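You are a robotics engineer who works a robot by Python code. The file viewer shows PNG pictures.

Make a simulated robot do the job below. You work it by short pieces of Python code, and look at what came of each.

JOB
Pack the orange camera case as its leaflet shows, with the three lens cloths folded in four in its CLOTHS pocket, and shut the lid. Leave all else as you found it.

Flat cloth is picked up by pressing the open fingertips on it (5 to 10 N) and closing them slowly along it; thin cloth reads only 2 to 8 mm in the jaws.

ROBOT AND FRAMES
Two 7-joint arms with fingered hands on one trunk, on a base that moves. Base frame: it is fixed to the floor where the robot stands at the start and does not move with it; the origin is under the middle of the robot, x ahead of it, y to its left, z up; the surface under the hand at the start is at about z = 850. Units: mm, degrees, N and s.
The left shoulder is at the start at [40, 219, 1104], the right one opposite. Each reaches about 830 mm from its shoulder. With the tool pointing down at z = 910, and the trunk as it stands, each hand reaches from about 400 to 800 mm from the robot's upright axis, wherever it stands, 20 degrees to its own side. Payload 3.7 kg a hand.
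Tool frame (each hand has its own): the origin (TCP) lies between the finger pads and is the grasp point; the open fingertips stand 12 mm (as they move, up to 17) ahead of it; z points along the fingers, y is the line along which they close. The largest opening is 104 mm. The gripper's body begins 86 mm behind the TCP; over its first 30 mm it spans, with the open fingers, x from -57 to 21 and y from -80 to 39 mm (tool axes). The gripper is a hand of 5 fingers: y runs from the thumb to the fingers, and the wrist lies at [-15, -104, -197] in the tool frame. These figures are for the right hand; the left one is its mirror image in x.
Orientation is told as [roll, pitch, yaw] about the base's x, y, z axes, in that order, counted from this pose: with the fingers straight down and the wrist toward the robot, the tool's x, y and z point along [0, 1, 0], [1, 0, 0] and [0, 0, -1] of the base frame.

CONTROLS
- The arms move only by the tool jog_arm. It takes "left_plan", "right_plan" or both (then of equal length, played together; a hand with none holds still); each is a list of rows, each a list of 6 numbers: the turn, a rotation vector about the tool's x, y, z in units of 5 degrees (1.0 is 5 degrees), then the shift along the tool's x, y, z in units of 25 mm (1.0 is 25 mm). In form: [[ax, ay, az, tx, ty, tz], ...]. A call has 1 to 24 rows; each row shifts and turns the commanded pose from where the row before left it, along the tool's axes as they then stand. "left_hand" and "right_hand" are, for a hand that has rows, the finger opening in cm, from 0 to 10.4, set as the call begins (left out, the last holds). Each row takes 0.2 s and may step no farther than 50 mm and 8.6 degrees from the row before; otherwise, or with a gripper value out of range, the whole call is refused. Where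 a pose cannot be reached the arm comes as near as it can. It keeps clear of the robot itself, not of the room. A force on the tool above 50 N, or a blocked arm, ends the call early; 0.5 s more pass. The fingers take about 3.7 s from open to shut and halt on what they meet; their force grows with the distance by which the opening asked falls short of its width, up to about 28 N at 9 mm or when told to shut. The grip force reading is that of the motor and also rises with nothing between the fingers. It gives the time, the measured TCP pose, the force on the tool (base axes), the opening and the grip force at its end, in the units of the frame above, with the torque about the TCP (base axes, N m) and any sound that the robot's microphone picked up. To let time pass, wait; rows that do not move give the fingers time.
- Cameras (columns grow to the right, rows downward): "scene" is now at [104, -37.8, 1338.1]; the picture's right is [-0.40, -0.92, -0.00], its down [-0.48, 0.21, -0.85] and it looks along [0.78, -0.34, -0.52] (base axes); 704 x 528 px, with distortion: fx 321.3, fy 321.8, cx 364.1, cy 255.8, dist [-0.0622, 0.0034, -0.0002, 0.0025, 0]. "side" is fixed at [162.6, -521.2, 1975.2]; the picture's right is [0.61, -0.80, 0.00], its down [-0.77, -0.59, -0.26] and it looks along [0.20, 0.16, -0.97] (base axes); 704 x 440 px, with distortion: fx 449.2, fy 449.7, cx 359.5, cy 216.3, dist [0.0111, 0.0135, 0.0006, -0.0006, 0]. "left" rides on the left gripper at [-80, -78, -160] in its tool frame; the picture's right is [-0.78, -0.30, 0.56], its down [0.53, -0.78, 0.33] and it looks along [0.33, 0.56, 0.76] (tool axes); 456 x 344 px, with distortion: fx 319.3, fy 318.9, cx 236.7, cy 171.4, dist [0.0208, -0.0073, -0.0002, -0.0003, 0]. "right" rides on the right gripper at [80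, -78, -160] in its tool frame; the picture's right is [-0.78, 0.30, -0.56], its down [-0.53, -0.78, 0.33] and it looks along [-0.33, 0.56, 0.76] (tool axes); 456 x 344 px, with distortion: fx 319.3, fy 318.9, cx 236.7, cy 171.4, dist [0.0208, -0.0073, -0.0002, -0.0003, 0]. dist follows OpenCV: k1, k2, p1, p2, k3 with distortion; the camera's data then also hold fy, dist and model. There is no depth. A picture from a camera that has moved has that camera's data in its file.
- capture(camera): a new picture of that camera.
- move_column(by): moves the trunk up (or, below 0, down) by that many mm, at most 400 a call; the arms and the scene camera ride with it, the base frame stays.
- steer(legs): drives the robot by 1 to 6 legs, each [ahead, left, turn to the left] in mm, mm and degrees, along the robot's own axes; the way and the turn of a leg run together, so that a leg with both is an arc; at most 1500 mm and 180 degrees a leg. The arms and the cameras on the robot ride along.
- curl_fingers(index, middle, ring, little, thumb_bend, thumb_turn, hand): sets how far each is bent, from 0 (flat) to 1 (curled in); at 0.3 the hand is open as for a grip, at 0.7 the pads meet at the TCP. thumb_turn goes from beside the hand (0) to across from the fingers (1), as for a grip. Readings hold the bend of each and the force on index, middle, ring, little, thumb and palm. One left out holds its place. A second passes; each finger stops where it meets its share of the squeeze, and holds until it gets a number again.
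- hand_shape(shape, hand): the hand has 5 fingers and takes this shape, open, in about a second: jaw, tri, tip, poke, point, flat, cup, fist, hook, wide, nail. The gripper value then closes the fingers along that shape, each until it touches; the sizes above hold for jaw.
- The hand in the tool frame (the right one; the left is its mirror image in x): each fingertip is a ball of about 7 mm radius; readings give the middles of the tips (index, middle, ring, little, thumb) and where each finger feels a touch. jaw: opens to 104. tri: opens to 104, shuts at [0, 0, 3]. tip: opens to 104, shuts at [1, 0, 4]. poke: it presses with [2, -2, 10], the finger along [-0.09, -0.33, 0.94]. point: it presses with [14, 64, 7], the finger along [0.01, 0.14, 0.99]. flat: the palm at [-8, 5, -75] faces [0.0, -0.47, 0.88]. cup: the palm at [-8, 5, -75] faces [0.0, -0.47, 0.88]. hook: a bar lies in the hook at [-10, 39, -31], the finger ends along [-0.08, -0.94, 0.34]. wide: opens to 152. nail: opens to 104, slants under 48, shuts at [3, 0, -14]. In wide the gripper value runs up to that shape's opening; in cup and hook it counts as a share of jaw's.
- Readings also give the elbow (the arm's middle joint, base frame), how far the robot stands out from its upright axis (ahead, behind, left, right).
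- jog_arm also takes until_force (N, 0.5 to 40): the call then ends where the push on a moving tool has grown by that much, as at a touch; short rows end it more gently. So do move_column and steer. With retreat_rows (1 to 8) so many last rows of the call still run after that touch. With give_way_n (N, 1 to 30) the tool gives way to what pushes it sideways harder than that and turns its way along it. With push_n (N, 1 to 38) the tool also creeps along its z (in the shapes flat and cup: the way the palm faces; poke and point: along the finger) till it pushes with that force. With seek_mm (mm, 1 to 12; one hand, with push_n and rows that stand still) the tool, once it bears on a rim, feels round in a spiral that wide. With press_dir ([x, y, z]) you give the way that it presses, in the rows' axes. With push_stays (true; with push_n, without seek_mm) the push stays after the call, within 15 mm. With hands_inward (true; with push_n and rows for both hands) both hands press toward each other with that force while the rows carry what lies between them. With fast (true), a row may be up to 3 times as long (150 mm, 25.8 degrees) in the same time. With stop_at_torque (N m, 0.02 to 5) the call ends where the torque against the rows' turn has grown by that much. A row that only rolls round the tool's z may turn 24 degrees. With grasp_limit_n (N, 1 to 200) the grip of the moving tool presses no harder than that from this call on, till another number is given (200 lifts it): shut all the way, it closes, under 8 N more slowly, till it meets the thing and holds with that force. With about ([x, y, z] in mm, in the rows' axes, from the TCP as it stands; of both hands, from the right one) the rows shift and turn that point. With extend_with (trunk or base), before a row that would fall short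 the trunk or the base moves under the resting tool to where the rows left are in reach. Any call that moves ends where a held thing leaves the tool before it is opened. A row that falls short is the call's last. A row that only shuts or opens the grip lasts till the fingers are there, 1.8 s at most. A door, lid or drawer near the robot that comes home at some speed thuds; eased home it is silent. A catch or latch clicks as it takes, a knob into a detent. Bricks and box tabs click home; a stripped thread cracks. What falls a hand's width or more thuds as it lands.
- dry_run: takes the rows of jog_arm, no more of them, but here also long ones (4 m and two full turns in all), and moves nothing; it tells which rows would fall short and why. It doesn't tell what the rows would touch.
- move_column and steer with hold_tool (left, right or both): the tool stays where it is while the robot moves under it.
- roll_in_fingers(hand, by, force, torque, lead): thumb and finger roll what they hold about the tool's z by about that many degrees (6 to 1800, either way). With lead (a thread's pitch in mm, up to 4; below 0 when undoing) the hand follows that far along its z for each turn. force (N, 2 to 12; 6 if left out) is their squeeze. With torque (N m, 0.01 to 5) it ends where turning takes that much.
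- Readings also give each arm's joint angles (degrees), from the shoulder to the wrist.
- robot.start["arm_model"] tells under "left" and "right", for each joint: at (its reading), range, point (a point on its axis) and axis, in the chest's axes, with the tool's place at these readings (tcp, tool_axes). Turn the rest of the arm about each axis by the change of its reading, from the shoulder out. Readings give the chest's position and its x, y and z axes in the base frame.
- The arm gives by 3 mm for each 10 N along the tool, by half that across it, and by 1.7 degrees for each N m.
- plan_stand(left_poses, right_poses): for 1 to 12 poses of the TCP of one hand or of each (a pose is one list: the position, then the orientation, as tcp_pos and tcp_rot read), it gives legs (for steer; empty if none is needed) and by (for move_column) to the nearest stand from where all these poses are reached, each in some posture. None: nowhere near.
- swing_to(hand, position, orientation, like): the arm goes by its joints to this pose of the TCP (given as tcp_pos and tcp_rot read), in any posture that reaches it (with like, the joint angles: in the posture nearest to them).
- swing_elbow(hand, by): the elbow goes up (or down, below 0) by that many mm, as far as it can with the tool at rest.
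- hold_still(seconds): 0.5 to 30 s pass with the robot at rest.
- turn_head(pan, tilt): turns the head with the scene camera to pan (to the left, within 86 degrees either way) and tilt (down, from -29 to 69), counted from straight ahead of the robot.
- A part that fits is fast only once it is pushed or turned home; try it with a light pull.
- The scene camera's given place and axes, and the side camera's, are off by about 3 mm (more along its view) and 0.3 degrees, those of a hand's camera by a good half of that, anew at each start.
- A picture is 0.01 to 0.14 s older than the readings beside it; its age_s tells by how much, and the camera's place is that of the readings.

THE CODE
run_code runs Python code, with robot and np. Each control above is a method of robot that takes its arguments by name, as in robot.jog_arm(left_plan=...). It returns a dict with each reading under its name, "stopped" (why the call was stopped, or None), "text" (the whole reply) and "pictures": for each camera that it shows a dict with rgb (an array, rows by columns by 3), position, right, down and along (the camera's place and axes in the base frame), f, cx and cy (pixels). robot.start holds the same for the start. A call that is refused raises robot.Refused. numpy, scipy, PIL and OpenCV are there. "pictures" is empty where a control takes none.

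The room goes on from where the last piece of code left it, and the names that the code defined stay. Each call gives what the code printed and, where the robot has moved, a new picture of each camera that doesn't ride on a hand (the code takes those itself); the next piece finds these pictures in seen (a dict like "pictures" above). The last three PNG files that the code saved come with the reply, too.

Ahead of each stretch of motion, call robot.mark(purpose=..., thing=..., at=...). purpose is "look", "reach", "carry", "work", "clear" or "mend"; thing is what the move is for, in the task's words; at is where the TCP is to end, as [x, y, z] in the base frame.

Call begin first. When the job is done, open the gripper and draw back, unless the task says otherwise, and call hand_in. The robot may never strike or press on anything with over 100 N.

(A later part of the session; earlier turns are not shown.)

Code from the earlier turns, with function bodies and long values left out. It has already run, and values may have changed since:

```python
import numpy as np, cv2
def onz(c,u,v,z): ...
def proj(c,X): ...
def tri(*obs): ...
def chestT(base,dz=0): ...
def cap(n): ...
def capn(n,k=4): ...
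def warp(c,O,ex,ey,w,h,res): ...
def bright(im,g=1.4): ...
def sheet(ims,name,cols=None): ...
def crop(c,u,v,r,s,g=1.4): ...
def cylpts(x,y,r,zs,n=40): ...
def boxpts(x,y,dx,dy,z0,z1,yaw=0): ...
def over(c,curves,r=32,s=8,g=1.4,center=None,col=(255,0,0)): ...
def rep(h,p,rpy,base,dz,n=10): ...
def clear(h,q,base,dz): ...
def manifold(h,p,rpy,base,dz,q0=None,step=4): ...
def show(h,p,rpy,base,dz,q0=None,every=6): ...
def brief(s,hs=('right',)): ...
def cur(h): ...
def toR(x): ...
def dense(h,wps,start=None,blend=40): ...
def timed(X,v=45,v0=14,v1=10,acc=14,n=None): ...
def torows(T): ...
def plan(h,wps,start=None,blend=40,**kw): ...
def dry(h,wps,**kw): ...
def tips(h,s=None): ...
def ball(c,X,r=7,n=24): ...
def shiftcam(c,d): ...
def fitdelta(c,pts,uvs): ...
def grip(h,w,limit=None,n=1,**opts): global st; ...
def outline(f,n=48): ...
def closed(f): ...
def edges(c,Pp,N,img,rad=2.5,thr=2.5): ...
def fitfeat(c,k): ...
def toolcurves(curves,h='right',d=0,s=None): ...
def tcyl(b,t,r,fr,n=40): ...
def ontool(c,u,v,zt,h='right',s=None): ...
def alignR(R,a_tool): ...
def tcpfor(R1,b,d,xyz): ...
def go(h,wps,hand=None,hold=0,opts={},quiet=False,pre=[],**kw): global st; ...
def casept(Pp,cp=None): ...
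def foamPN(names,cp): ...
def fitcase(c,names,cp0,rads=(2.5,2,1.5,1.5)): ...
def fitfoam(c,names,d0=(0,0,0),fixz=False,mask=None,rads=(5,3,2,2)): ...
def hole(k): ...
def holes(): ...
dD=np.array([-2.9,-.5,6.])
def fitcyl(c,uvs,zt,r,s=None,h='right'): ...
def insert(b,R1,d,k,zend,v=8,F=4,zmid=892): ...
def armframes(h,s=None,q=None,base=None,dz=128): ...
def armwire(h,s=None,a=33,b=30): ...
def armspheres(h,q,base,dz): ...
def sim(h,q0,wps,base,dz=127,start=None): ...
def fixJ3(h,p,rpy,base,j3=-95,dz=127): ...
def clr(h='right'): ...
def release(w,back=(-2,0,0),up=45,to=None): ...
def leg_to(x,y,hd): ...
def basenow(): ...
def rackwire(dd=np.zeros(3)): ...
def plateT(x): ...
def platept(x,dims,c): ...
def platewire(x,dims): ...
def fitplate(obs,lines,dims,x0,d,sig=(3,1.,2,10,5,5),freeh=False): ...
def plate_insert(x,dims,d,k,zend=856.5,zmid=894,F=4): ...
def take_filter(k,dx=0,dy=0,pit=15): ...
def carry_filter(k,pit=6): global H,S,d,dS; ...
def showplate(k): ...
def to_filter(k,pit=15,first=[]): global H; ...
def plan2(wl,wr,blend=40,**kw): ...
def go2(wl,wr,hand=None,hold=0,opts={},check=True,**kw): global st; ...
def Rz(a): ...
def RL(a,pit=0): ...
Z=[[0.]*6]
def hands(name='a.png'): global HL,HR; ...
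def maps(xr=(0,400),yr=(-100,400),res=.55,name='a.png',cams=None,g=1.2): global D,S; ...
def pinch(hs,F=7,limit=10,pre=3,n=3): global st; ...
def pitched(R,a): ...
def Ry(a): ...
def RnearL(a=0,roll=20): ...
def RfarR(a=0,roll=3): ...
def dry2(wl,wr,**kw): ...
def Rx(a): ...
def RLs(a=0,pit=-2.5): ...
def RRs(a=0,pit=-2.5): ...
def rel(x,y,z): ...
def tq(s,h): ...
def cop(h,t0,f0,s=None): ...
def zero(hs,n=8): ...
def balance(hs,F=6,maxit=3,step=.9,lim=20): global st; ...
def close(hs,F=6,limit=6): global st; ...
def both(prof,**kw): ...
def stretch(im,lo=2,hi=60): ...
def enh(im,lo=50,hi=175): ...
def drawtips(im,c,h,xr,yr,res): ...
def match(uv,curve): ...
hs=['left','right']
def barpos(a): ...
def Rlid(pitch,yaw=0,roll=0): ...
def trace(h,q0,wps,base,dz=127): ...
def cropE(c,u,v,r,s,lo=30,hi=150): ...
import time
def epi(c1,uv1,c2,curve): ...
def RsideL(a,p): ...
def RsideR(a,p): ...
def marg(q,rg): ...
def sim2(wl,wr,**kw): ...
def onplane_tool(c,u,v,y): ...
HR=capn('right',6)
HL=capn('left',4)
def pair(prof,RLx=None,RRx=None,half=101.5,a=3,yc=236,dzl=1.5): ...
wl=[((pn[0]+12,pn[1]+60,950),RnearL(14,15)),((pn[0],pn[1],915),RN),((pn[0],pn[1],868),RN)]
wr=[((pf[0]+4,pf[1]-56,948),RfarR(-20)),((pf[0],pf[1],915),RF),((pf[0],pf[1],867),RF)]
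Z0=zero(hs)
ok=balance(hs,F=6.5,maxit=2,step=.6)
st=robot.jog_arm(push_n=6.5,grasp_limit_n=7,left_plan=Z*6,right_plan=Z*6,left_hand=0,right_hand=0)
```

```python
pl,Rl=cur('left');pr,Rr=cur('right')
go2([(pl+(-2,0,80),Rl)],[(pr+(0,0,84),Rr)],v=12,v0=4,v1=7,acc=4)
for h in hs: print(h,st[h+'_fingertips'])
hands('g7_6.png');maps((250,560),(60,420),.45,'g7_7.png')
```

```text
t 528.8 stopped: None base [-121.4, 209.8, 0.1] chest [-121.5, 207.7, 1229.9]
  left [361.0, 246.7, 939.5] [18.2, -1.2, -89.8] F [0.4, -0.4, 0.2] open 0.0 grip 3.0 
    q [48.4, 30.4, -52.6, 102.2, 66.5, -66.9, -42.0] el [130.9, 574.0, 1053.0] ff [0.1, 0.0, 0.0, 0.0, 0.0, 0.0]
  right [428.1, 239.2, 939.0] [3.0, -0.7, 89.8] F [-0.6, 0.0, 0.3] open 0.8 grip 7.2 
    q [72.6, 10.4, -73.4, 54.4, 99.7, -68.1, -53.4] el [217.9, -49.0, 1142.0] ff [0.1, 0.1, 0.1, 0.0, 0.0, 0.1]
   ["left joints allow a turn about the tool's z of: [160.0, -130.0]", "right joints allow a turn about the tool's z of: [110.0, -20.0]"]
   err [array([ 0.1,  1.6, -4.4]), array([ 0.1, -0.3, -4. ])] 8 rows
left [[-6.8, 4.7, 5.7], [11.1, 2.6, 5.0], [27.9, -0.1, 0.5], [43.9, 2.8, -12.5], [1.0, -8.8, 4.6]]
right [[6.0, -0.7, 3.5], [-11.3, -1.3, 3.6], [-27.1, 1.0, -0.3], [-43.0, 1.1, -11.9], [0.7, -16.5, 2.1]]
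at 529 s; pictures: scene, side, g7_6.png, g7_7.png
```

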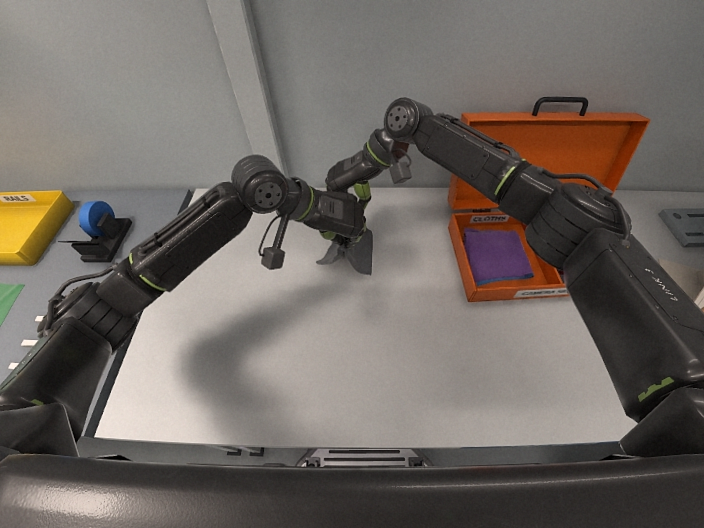

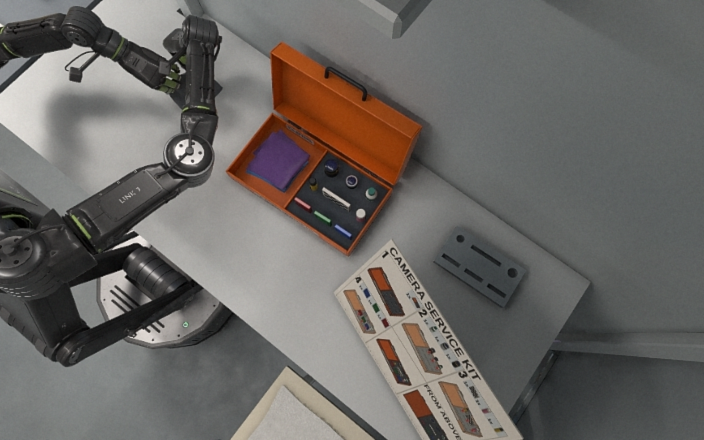

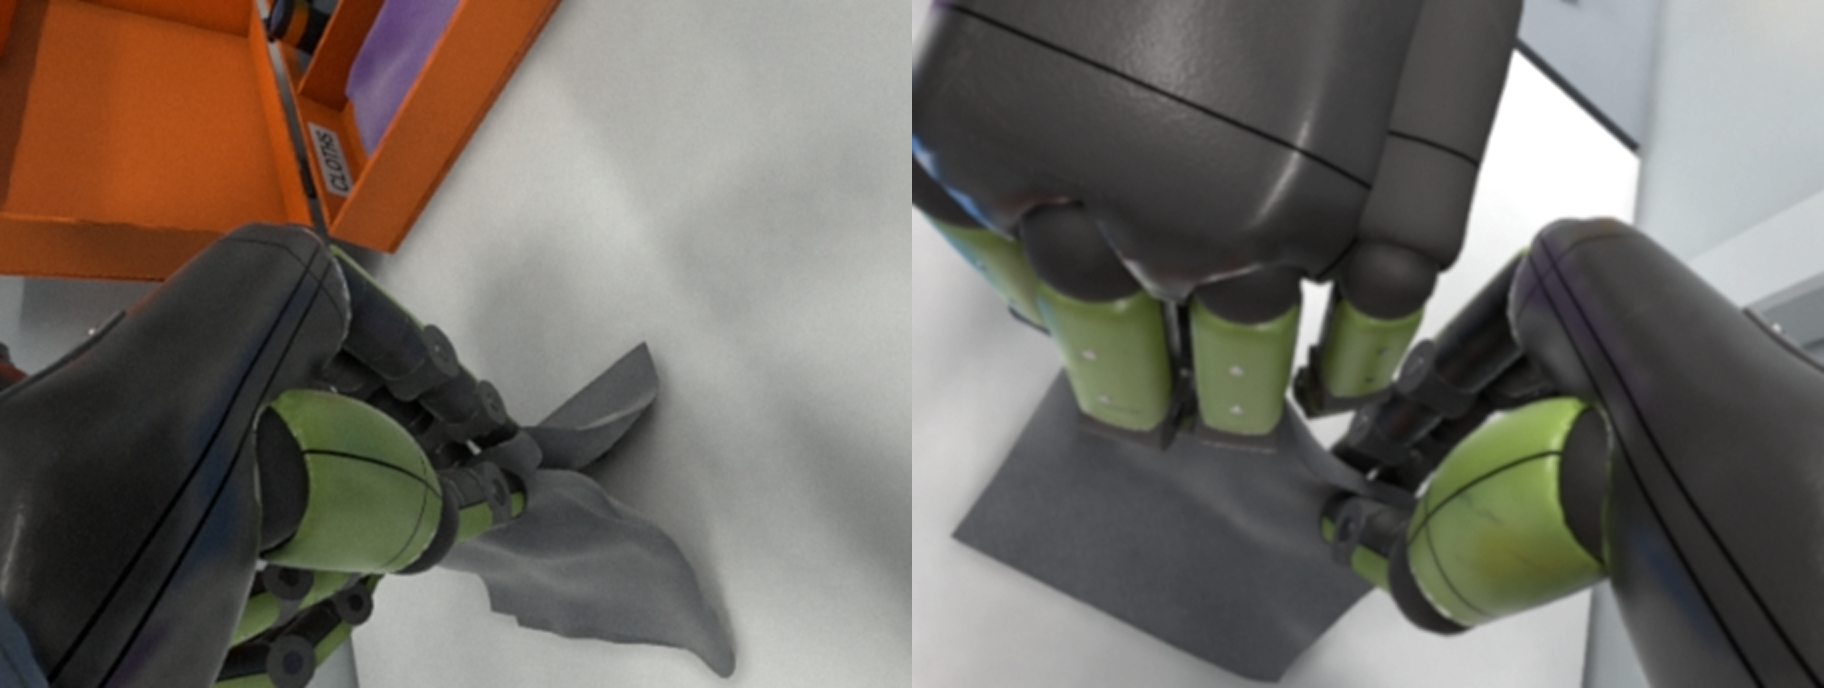

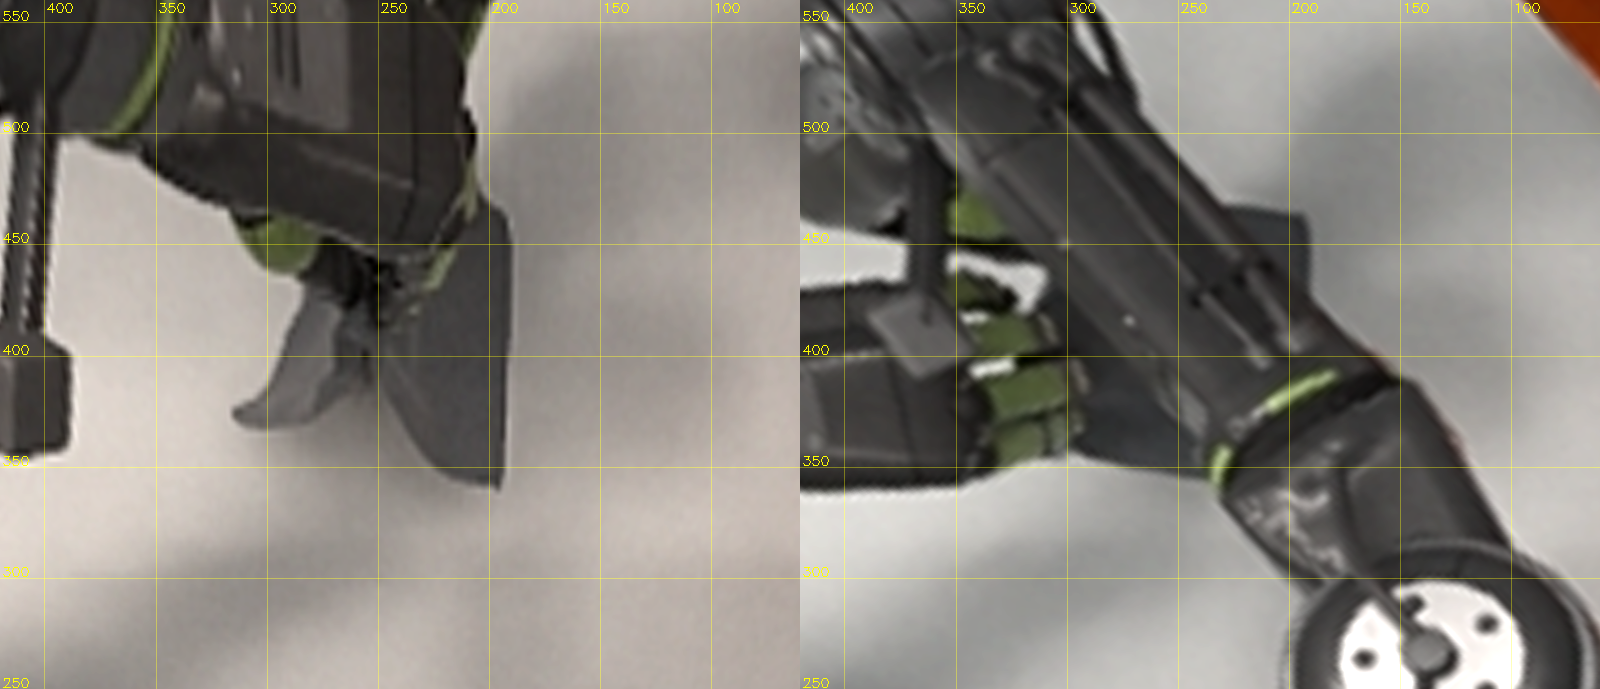

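```python
robot.mark(purpose='carry',thing='grey lens cloth',at=[360,246,992])
go2([(pl+(-2.5,0,128),Rl)],[(pr+(0,0,132),Rr)],v=12,v0=5,v1=6,acc=5)
for h in hs: print(h,st[h+'_fingertips'])
time.sleep(1)
hands('g7_8.png');S=capn('scene',6);D=capn('side',6);Dd=shiftcam(D,dD)
sheet([cropE(HL,310,245,90,5,40,150),cropE(HR,130,240,110,4,40,150)],'g7_9.png')
```

```text
t 530.6 stopped: None base [-121.4, 209.8, 0.1] chest [-121.4, 207.6, 1229.8]
  left [360.6, 245.0, 991.5] [18.2, -1.8, -89.9] F [0.2, -0.5, 0.0] open 0.0 grip 3.3 
    q [53.5, 30.1, -50.3, 104.6, 69.8, -72.1, -38.2] el [146.9, 572.9, 1072.9] ff [0.0, 0.0, 0.0, 0.1, 0.1, 0.0]
  right [427.9, 239.3, 991.4] [3.0, -0.8, 89.9] F [-0.3, -0.1, -0.2] open 0.8 grip 6.8 
    q [77.5, 11.6, -73.1, 57.5, 101.8, -71.2, -49.1] el [224.1, -56.0, 1167.7] ff [0.0, 0.0, 0.0, 0.0, 0.0, 0.1]
   ["left joints allow a turn about the tool's z of: [160.0, -130.0]", "right joints allow a turn about the tool's z of: [110.0, -30.0]"]
   err [array([ 0.2, -0.1, -0.4]), array([-0.1, -0.2,  0.4])] 6 rows
left [[-6.8, 4.7, 5.7], [11.1, 2.6, 5.0], [27.9, -0.1, 0.5], [43.9, 2.8, -12.5], [1.0, -8.8, 4.6]]
right [[6.0, -0.7, 3.5], [-11.3, -1.3, 3.6], [-27.1, 1.0, -0.3], [-43.0, 1.1, -11.9], [0.7, -16.5, 2.1]]
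at 531 s; pictures: scene, side, g7_8.png, g7_9.png
```

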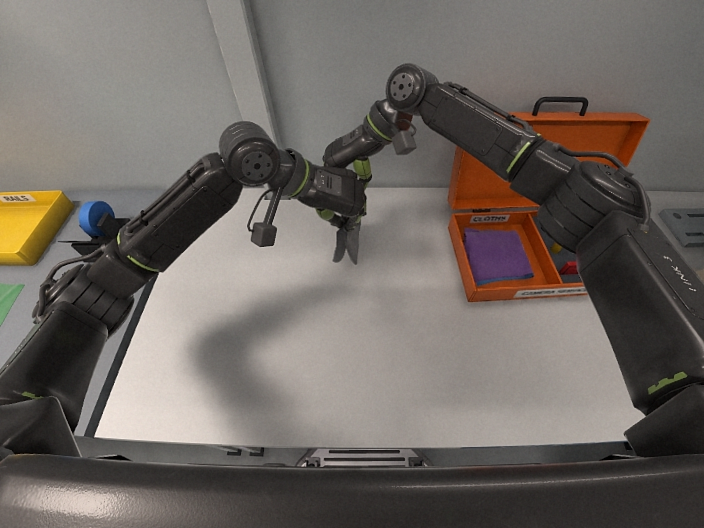

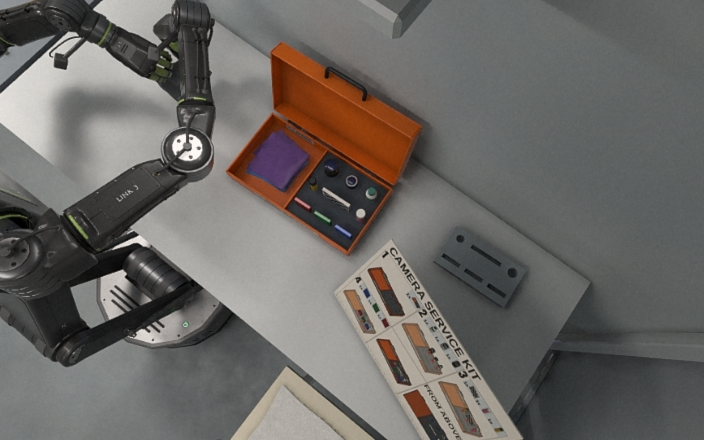

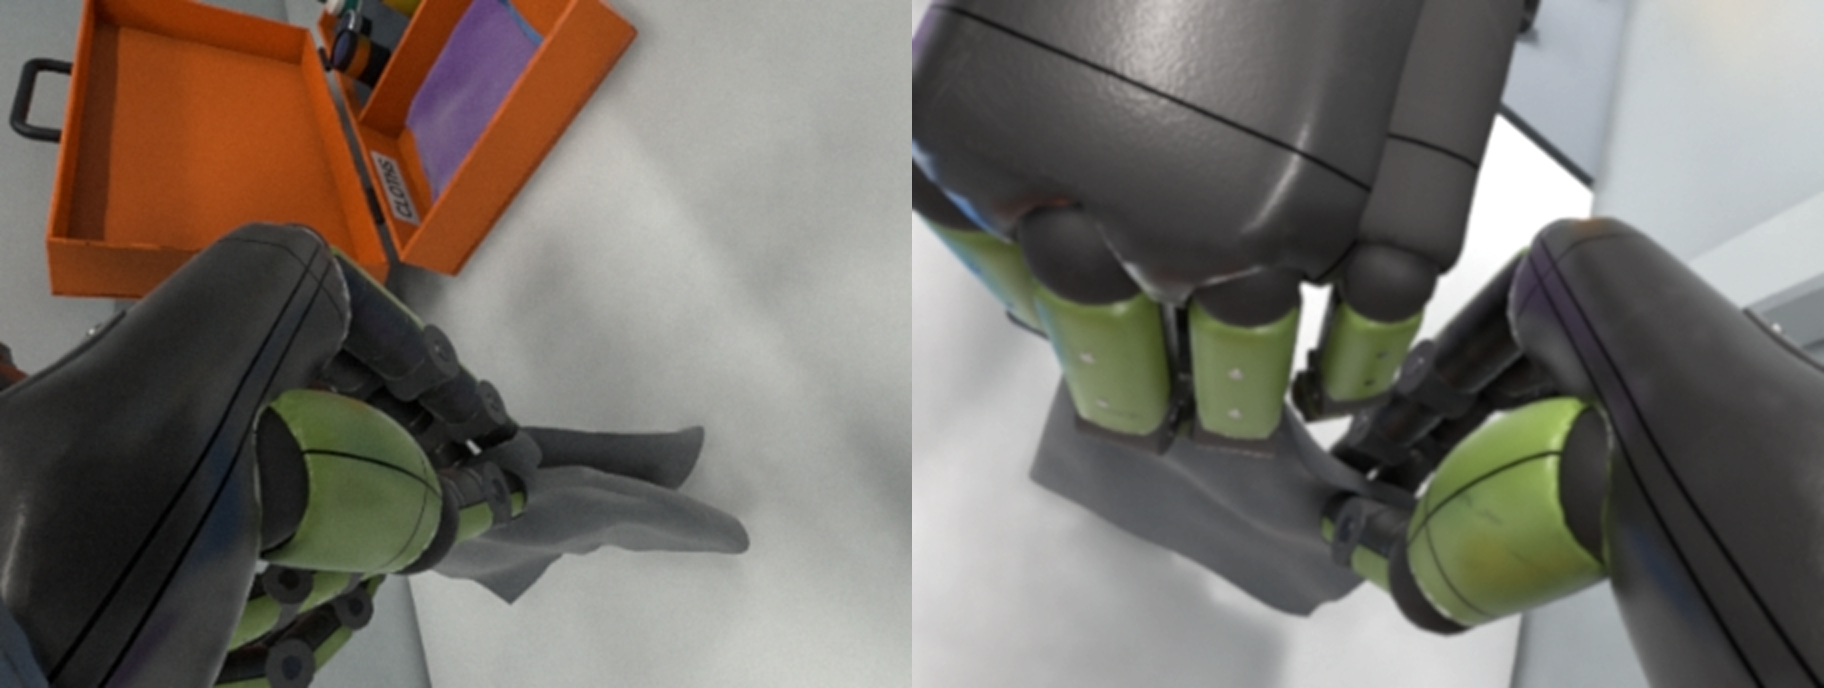

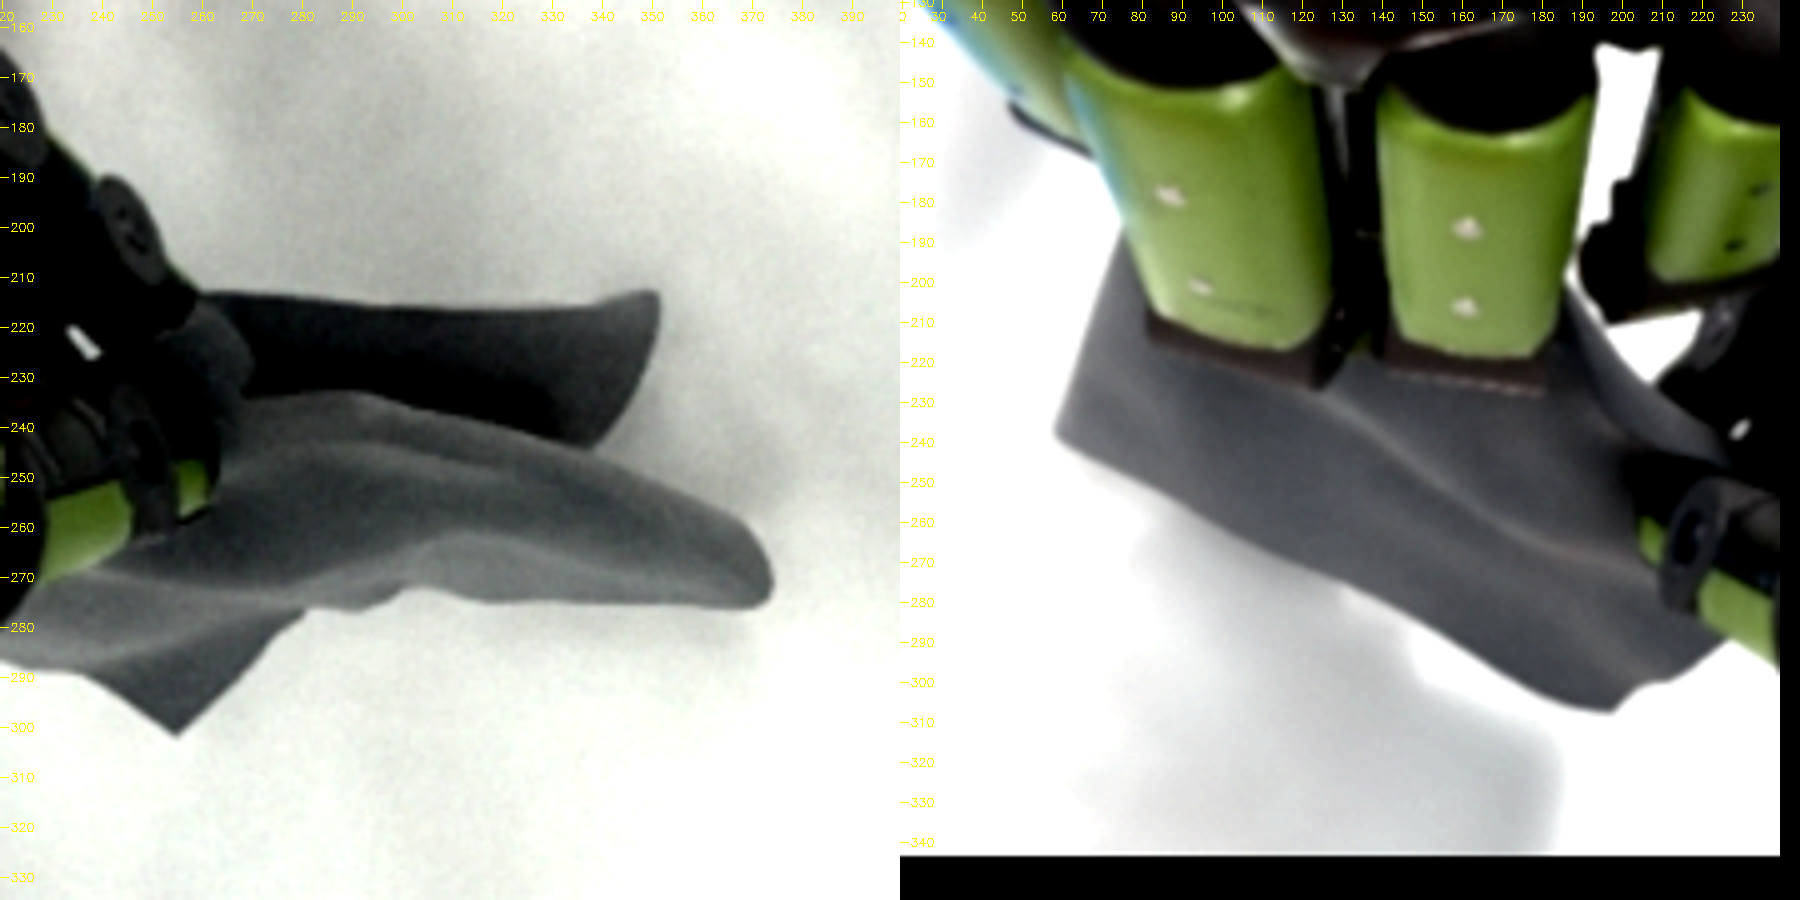

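```python
import inspect
print(cur('left'), cur('right'))
```

```text
(array([360.6, 245. , 991.5]), array([[ 0.9,  0. ,  0.3],
       [ 0. , -1. , -0. ],
       [ 0.3,  0. , -0.9]])) (array([427.9, 239.3, 991.4]), array([[-1. ,  0. , -0.1],
       [ 0. ,  1. ,  0. ],
       [ 0.1,  0. , -1. ]]))
at 531 s; pictures: none, as the robot has not moved
```

```python
S=capn('scene',3);D=capn('side',3)
sheet([cv2.resize(bright(S['rgb'],1.2),None,fx=1.4,fy=1.4,interpolation=cv2.INTER_CUBIC),cv2.resize(bright(D['rgb'],1.2),None,fx=1.4,fy=1.4,interpolation=cv2.INTER_CUBIC)],'a.png')
hands('b.png')
print(st['text'])
print(leg_to(-170,10,2))
```

```text
time_s: 530.6
left_tcp_pos: [360.6, 245.0, 991.5]
left_tcp_rot: [18.2, -1.8, -89.9]
left_ft_force: [0.2, -0.5, 0.0]
left_torque: [0.07, 0.02, 0.01]
left_opening: 0.0
left_grasp_force: 3.3
left_shape: jaw
left_bend: [0.69, 0.71, 0.72, 0.72, 0.7, 1.0]
left_finger forces: [0.0, 0.0, 0.0, 0.1, 0.1, 0.0]
left_fingertips: [[-6.8, 4.7, 5.7], [11.1, 2.6, 5.0], [27.9, -0.1, 0.5], [43.9, 2.8, -12.5], [1.0, -8.8, 4.6]]
left_joint angles: [53.5, 30.1, -50.3, 104.6, 69.8, -72.1, -38.2]
left_elbow: [146.9, 572.9, 1072.9]
right_tcp_pos: [427.9, 239.3, 991.4]
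right_tcp_rot: [3.0, -0.8, 89.9]
right_ft_force: [-0.3, -0.1, -0.2]
right_torque: [0.04, -0.04, -0.02]
right_opening: 0.8
right_grasp_force: 6.8
right_shape: jaw
right_bend: [0.71, 0.72, 0.72, 0.72, 0.62, 1.0]
right_finger forces: [0.0, 0.0, 0.0, 0.0, 0.0, 0.1]
right_fingertips: [[6.0, -0.7, 3.5], [-11.3, -1.3, 3.6], [-27.1, 1.0, -0.3], [-43.0, 1.1, -11.9], [0.7, -16.5, 2.1]]
right_joint angles: [77.5, 11.6, -73.1, 57.5, 101.8, -71.2, -49.1]
right_elbow: [224.1, -56.0, 1167.7]
left joints allow a turn about the tool's z of: [160.0, -130.0]
right joints allow a turn about the tool's z of: [110.0, -30.0]
trunk travel left (down, up): [-468.0, 4.0]
robot x, y, heading: [-121.4, 209.8, 0.1]
stands out: [630.0, 290.0, 440.0, 340.0]
chest position: [-121.4, 207.6, 1229.8]
chest axes: [[1.0, 0.0045, -0.0035], [-0.0045, 1.0, -0.0005], [0.0035, 0.0005, 1.0]]
head pan, tilt: [-0.1, 54.1]
[-52.25555488461036, -198.88497147867164, 1.9]
at 531 s; pictures: a.png, b.png
```

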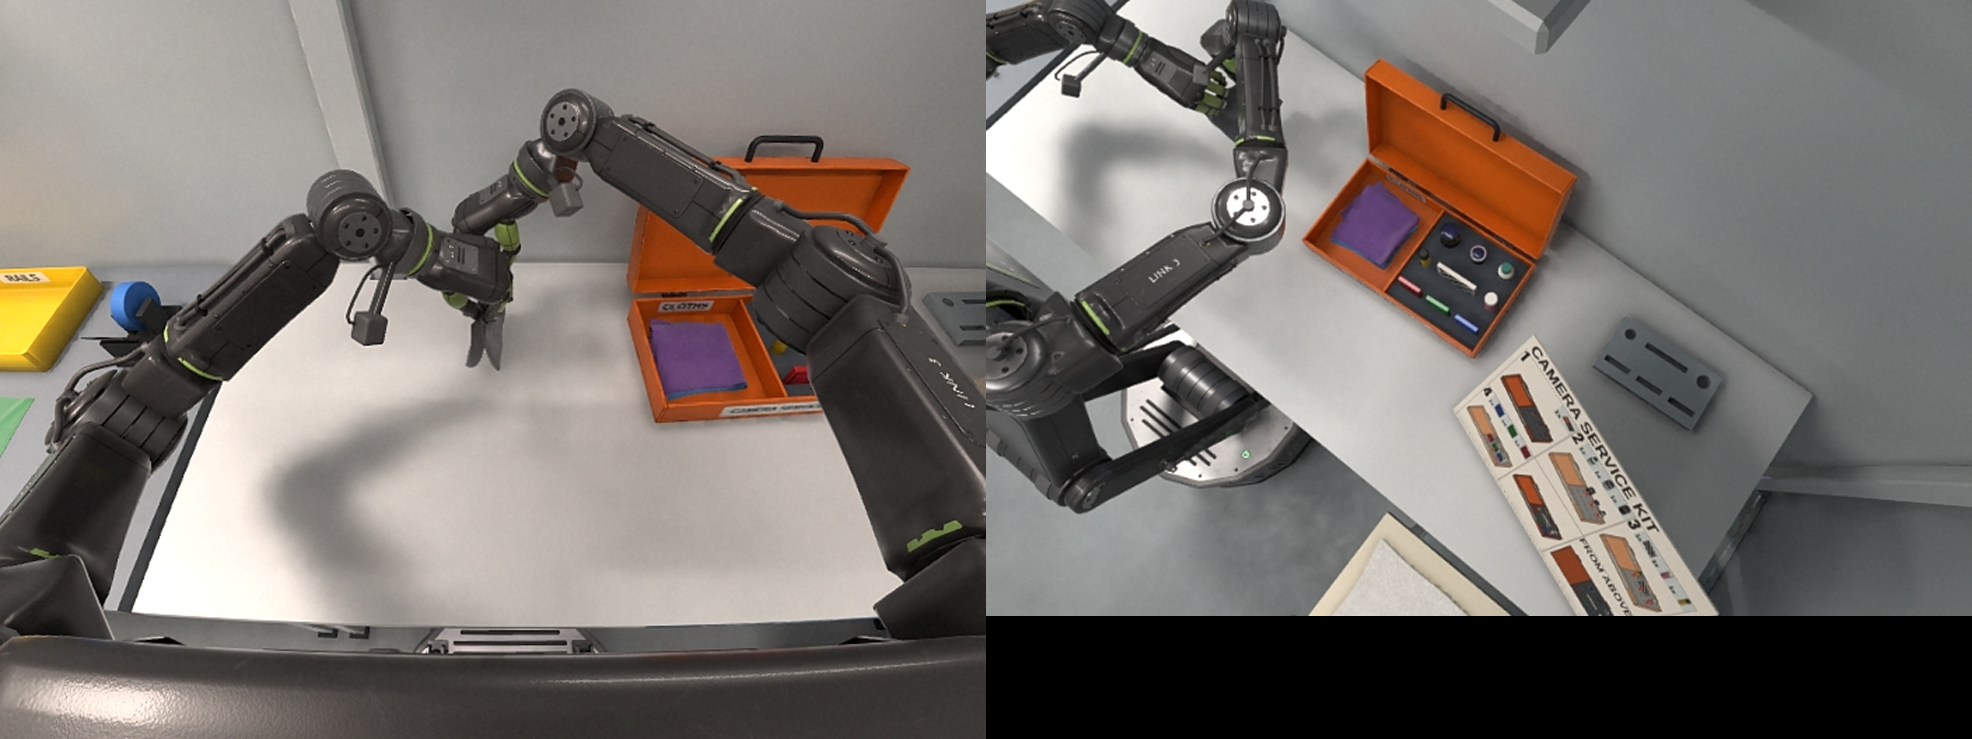

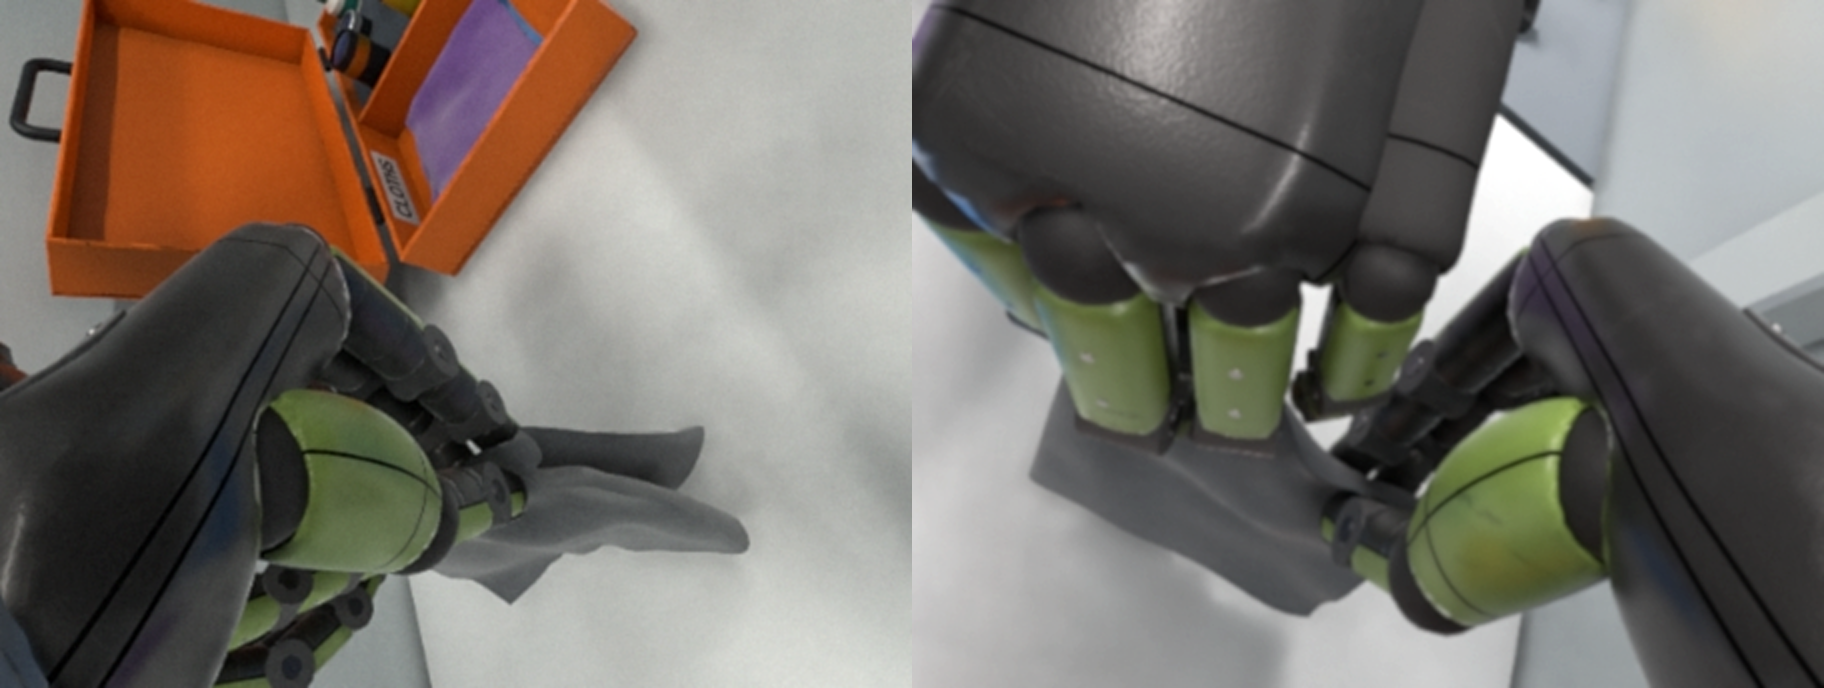

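```python
robot.mark(purpose='carry',thing='grey lens cloth folded in four, to the CLOTHS pocket',at=[417,-126,895])
st=robot.steer(legs=[leg_to(-170,6,2)])
brief(st,('left','right'));print(clr())
hands('b.png')
S=capn('scene',3);D=capn('side',3)
sheet([cv2.resize(bright(S['rgb'],1.2),None,fx=1.4,fy=1.4,interpolation=cv2.INTER_CUBIC),cv2.resize(bright(D['rgb'],1.2),None,fx=1.4,fy=1.4,interpolation=cv2.INTER_CUBIC)],'a.png')
```

```text
t 533.6 stopped: None base [-173.8, 5.1, 1.9] chest [-169.8, 3.5, 1230.1]
  left [310.6, 56.5, 992.3] [18.3, -1.6, -88.2] F [0.2, -0.2, 0.3] open 0.0 grip 3.2 
    q [53.6, 30.1, -50.4, 104.7, 69.8, -72.2, -38.2] el [88.0, 379.1, 1073.0] ff [0.0, 0.1, 0.0, 0.0, 0.0, 0.0]
  right [378.4, 52.5, 991.6] [3.0, -0.8, 91.7] F [-0.4, -0.3, 0.2] open 0.8 grip 7.3 
    q [77.5, 11.7, -73.1, 57.6, 101.8, -71.2, -49.1] el [183.9, -248.0, 1168.1] ff [0.0, 0.1, 0.0, 0.0, 0.1, 0.0]
[207.  92.]
at 535 s; pictures: scene, side, b.png, a.png
```

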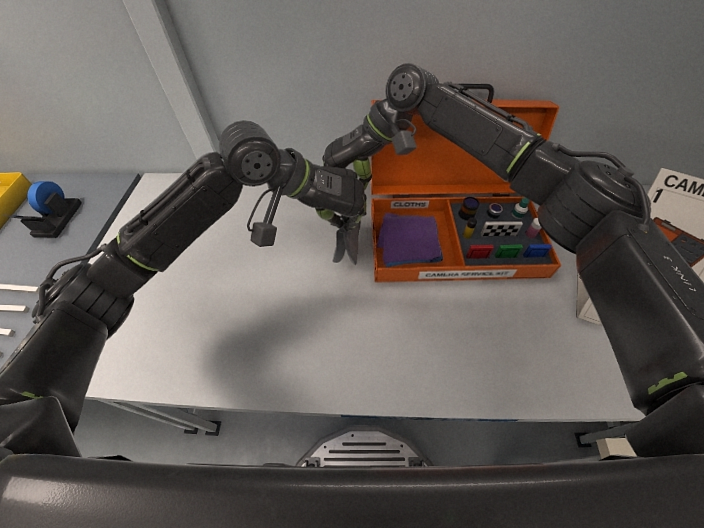

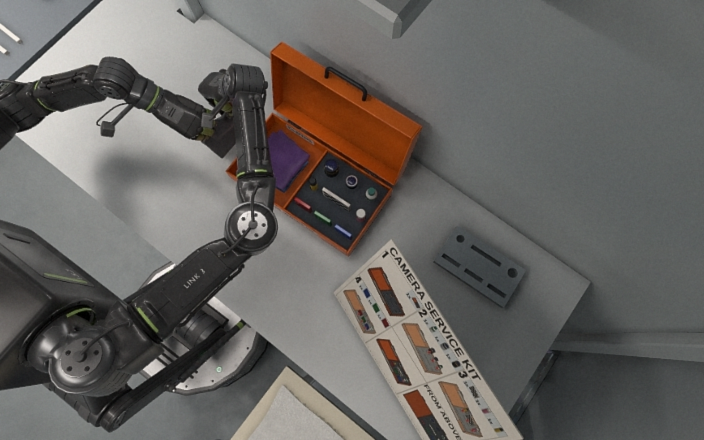

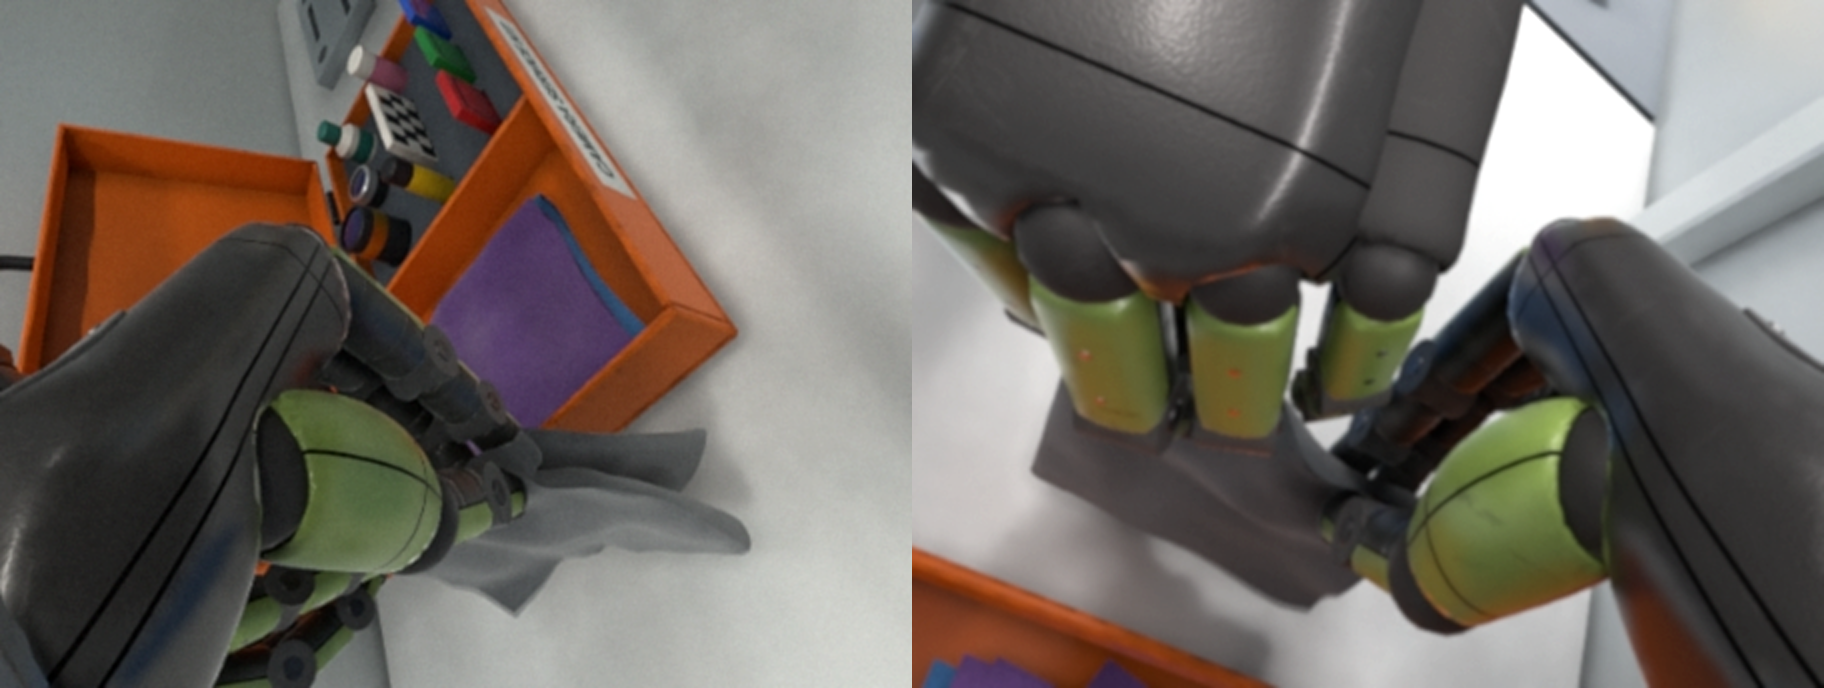

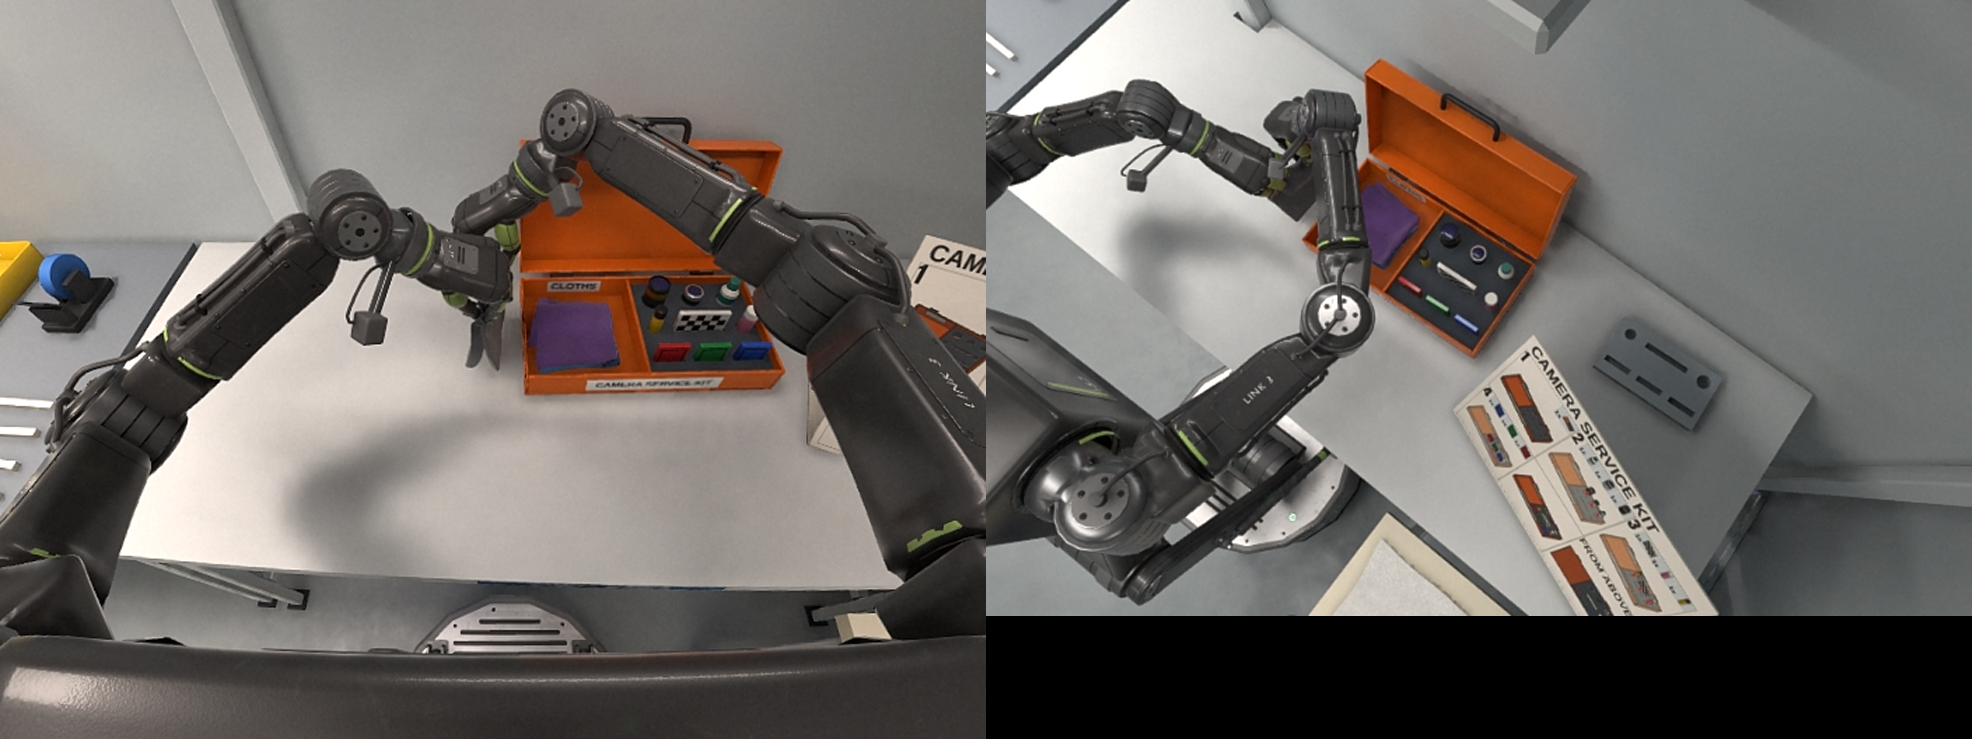

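```python
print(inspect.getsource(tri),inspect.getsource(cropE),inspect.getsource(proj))
sheet([cropE(S,345,235,45,9,20,140),cropE(D,225,135,40,10,20,140)],'a.png')
print(tips('left'),tips('right'))
```

```text
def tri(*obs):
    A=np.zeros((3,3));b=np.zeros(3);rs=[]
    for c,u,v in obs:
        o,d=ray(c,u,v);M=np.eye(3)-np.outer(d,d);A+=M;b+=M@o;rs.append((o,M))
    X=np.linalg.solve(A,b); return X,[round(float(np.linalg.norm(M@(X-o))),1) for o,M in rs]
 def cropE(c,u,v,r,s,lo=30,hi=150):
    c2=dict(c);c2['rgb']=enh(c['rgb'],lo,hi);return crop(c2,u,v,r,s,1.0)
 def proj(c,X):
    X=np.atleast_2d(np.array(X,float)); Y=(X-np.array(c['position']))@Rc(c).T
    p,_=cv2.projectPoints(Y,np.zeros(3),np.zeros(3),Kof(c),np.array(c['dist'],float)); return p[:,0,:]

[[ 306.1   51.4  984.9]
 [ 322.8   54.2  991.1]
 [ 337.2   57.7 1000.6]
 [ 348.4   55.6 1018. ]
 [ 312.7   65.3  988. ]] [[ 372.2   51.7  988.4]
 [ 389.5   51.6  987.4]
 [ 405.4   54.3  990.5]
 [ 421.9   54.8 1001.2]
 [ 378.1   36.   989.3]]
at 535 s; pictures: a.png
```

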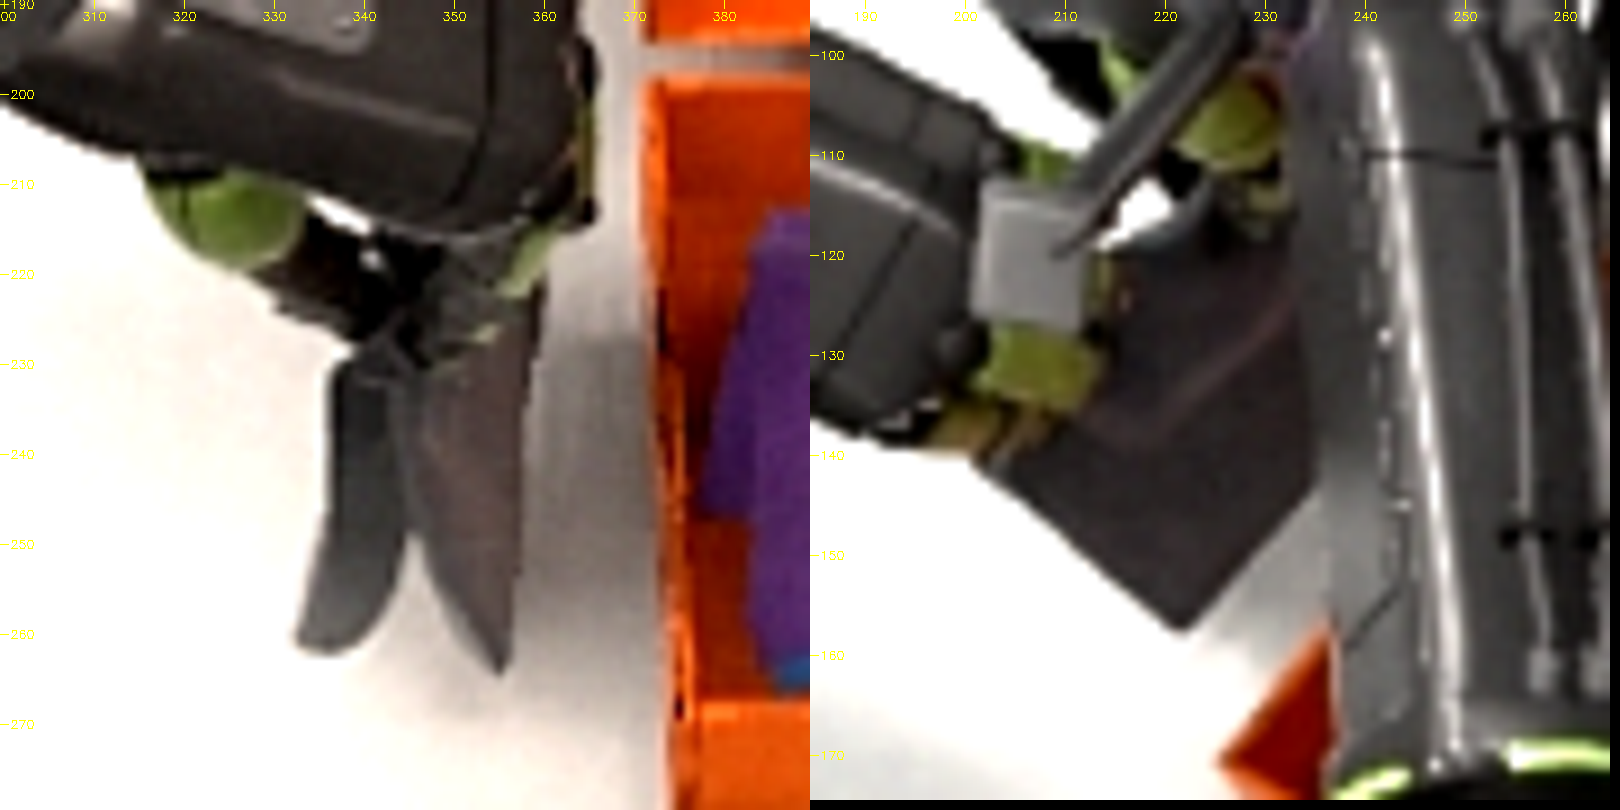

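```python
Ds=shiftcam(D,dD)
print('near right leaf',tri((S,355,264.5),(Ds,221.6,157.7)), tri((S,355,264.5),(HL,700/2,432/2)))
print('near left leaf',tri((S,335,262),(HL,748/2,548/2)))
print('far corner',tri((HL,515/2,612/2),(HR,(1310-912)/2,608/2)))
print('far corner2',tri((HL,515/2,612/2),(HR,(1032-912)/2,470/2)))
print(onz(HR,(1310-912)/2,608/2,880),onz(HR,(1032-912)/2,470/2,880),onz(HL,515/2,612/2,880))
pl,Rl=cur('left');pr,Rr=cur('right');ym=(pl[1]+pr[1])/2;zm=(pl[2]+pr[2])/2
print(pl,pr,ym,zm)
```

```text
near right leaf (array([300.1,  40.4, 877.3]), [0.1, 0.1]) (array([301.8,  40.1, 876.3]), [1.0, 1.0])
near left leaf (array([315. ,  84.7, 862.2]), [0.1, 0.1])
far corner (array([441.9,  51.7, 861.6]), [16.4, 16.4])
far corner2 (array([317.7,  54.4, 967.1]), [43.9, 43.9])
[422.4  34.  880. ] [296.3  32.8 880. ] [438.2  67.  880. ]
[310.6  56.5 992.3] [378.4  52.5 991.6] 54.5 991.95
at 535 s; pictures: none, as the robot has not moved
```

```python
both([(10,30,970,1),(16,-5,954,2),(18,-55,941,4),(20,-88,932,6)],v=15,blend=20)
print(clr())
hands('b.png')
S=capn('scene',3);D=capn('side',3)
sheet([crop(S,400,230,60,7,1.3),crop(D,275,150,55,7,1.3)],'a.png')
```

```text
t 537.9 stopped: None base [-173.8, 5.2, 1.9] chest [-169.3, 3.2, 1229.9]
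  left [330.3, -85.0, 932.6] [18.6, 4.5, -88.1] F [0.6, -0.5, 0.3] open 0.0 grip 2.9 
    q [56.9, 5.7, -62.6, 83.7, 53.4, -69.2, -32.8] el [128.9, 248.0, 1064.9] ff [0.0, 0.0, 0.1, 0.0, 0.1, 0.0]
  right [398.2, -88.4, 931.9] [3.0, -6.6, 91.6] F [-0.3, -0.3, 0.0] open 0.8 grip 7.0 
    q [68.3, 26.5, -66.8, 54.8, 108.5, -74.5, -70.4] el [152.8, -327.9, 1129.8] ff [0.1, 0.1, 0.0, 0.0, 0.0, 0.1]
   ["left joints allow a turn about the tool's z of: [80.0, -90.0]", "right joints allow a turn about the tool's z of: [110.0, -20.0]"]
   err [array([-0.3,  1. ,  0.2]), array([-0.2,  1.6,  0.2])] 11 rows
[131.  60.]
at 538 s; pictures: scene, side, b.png, a.png
```

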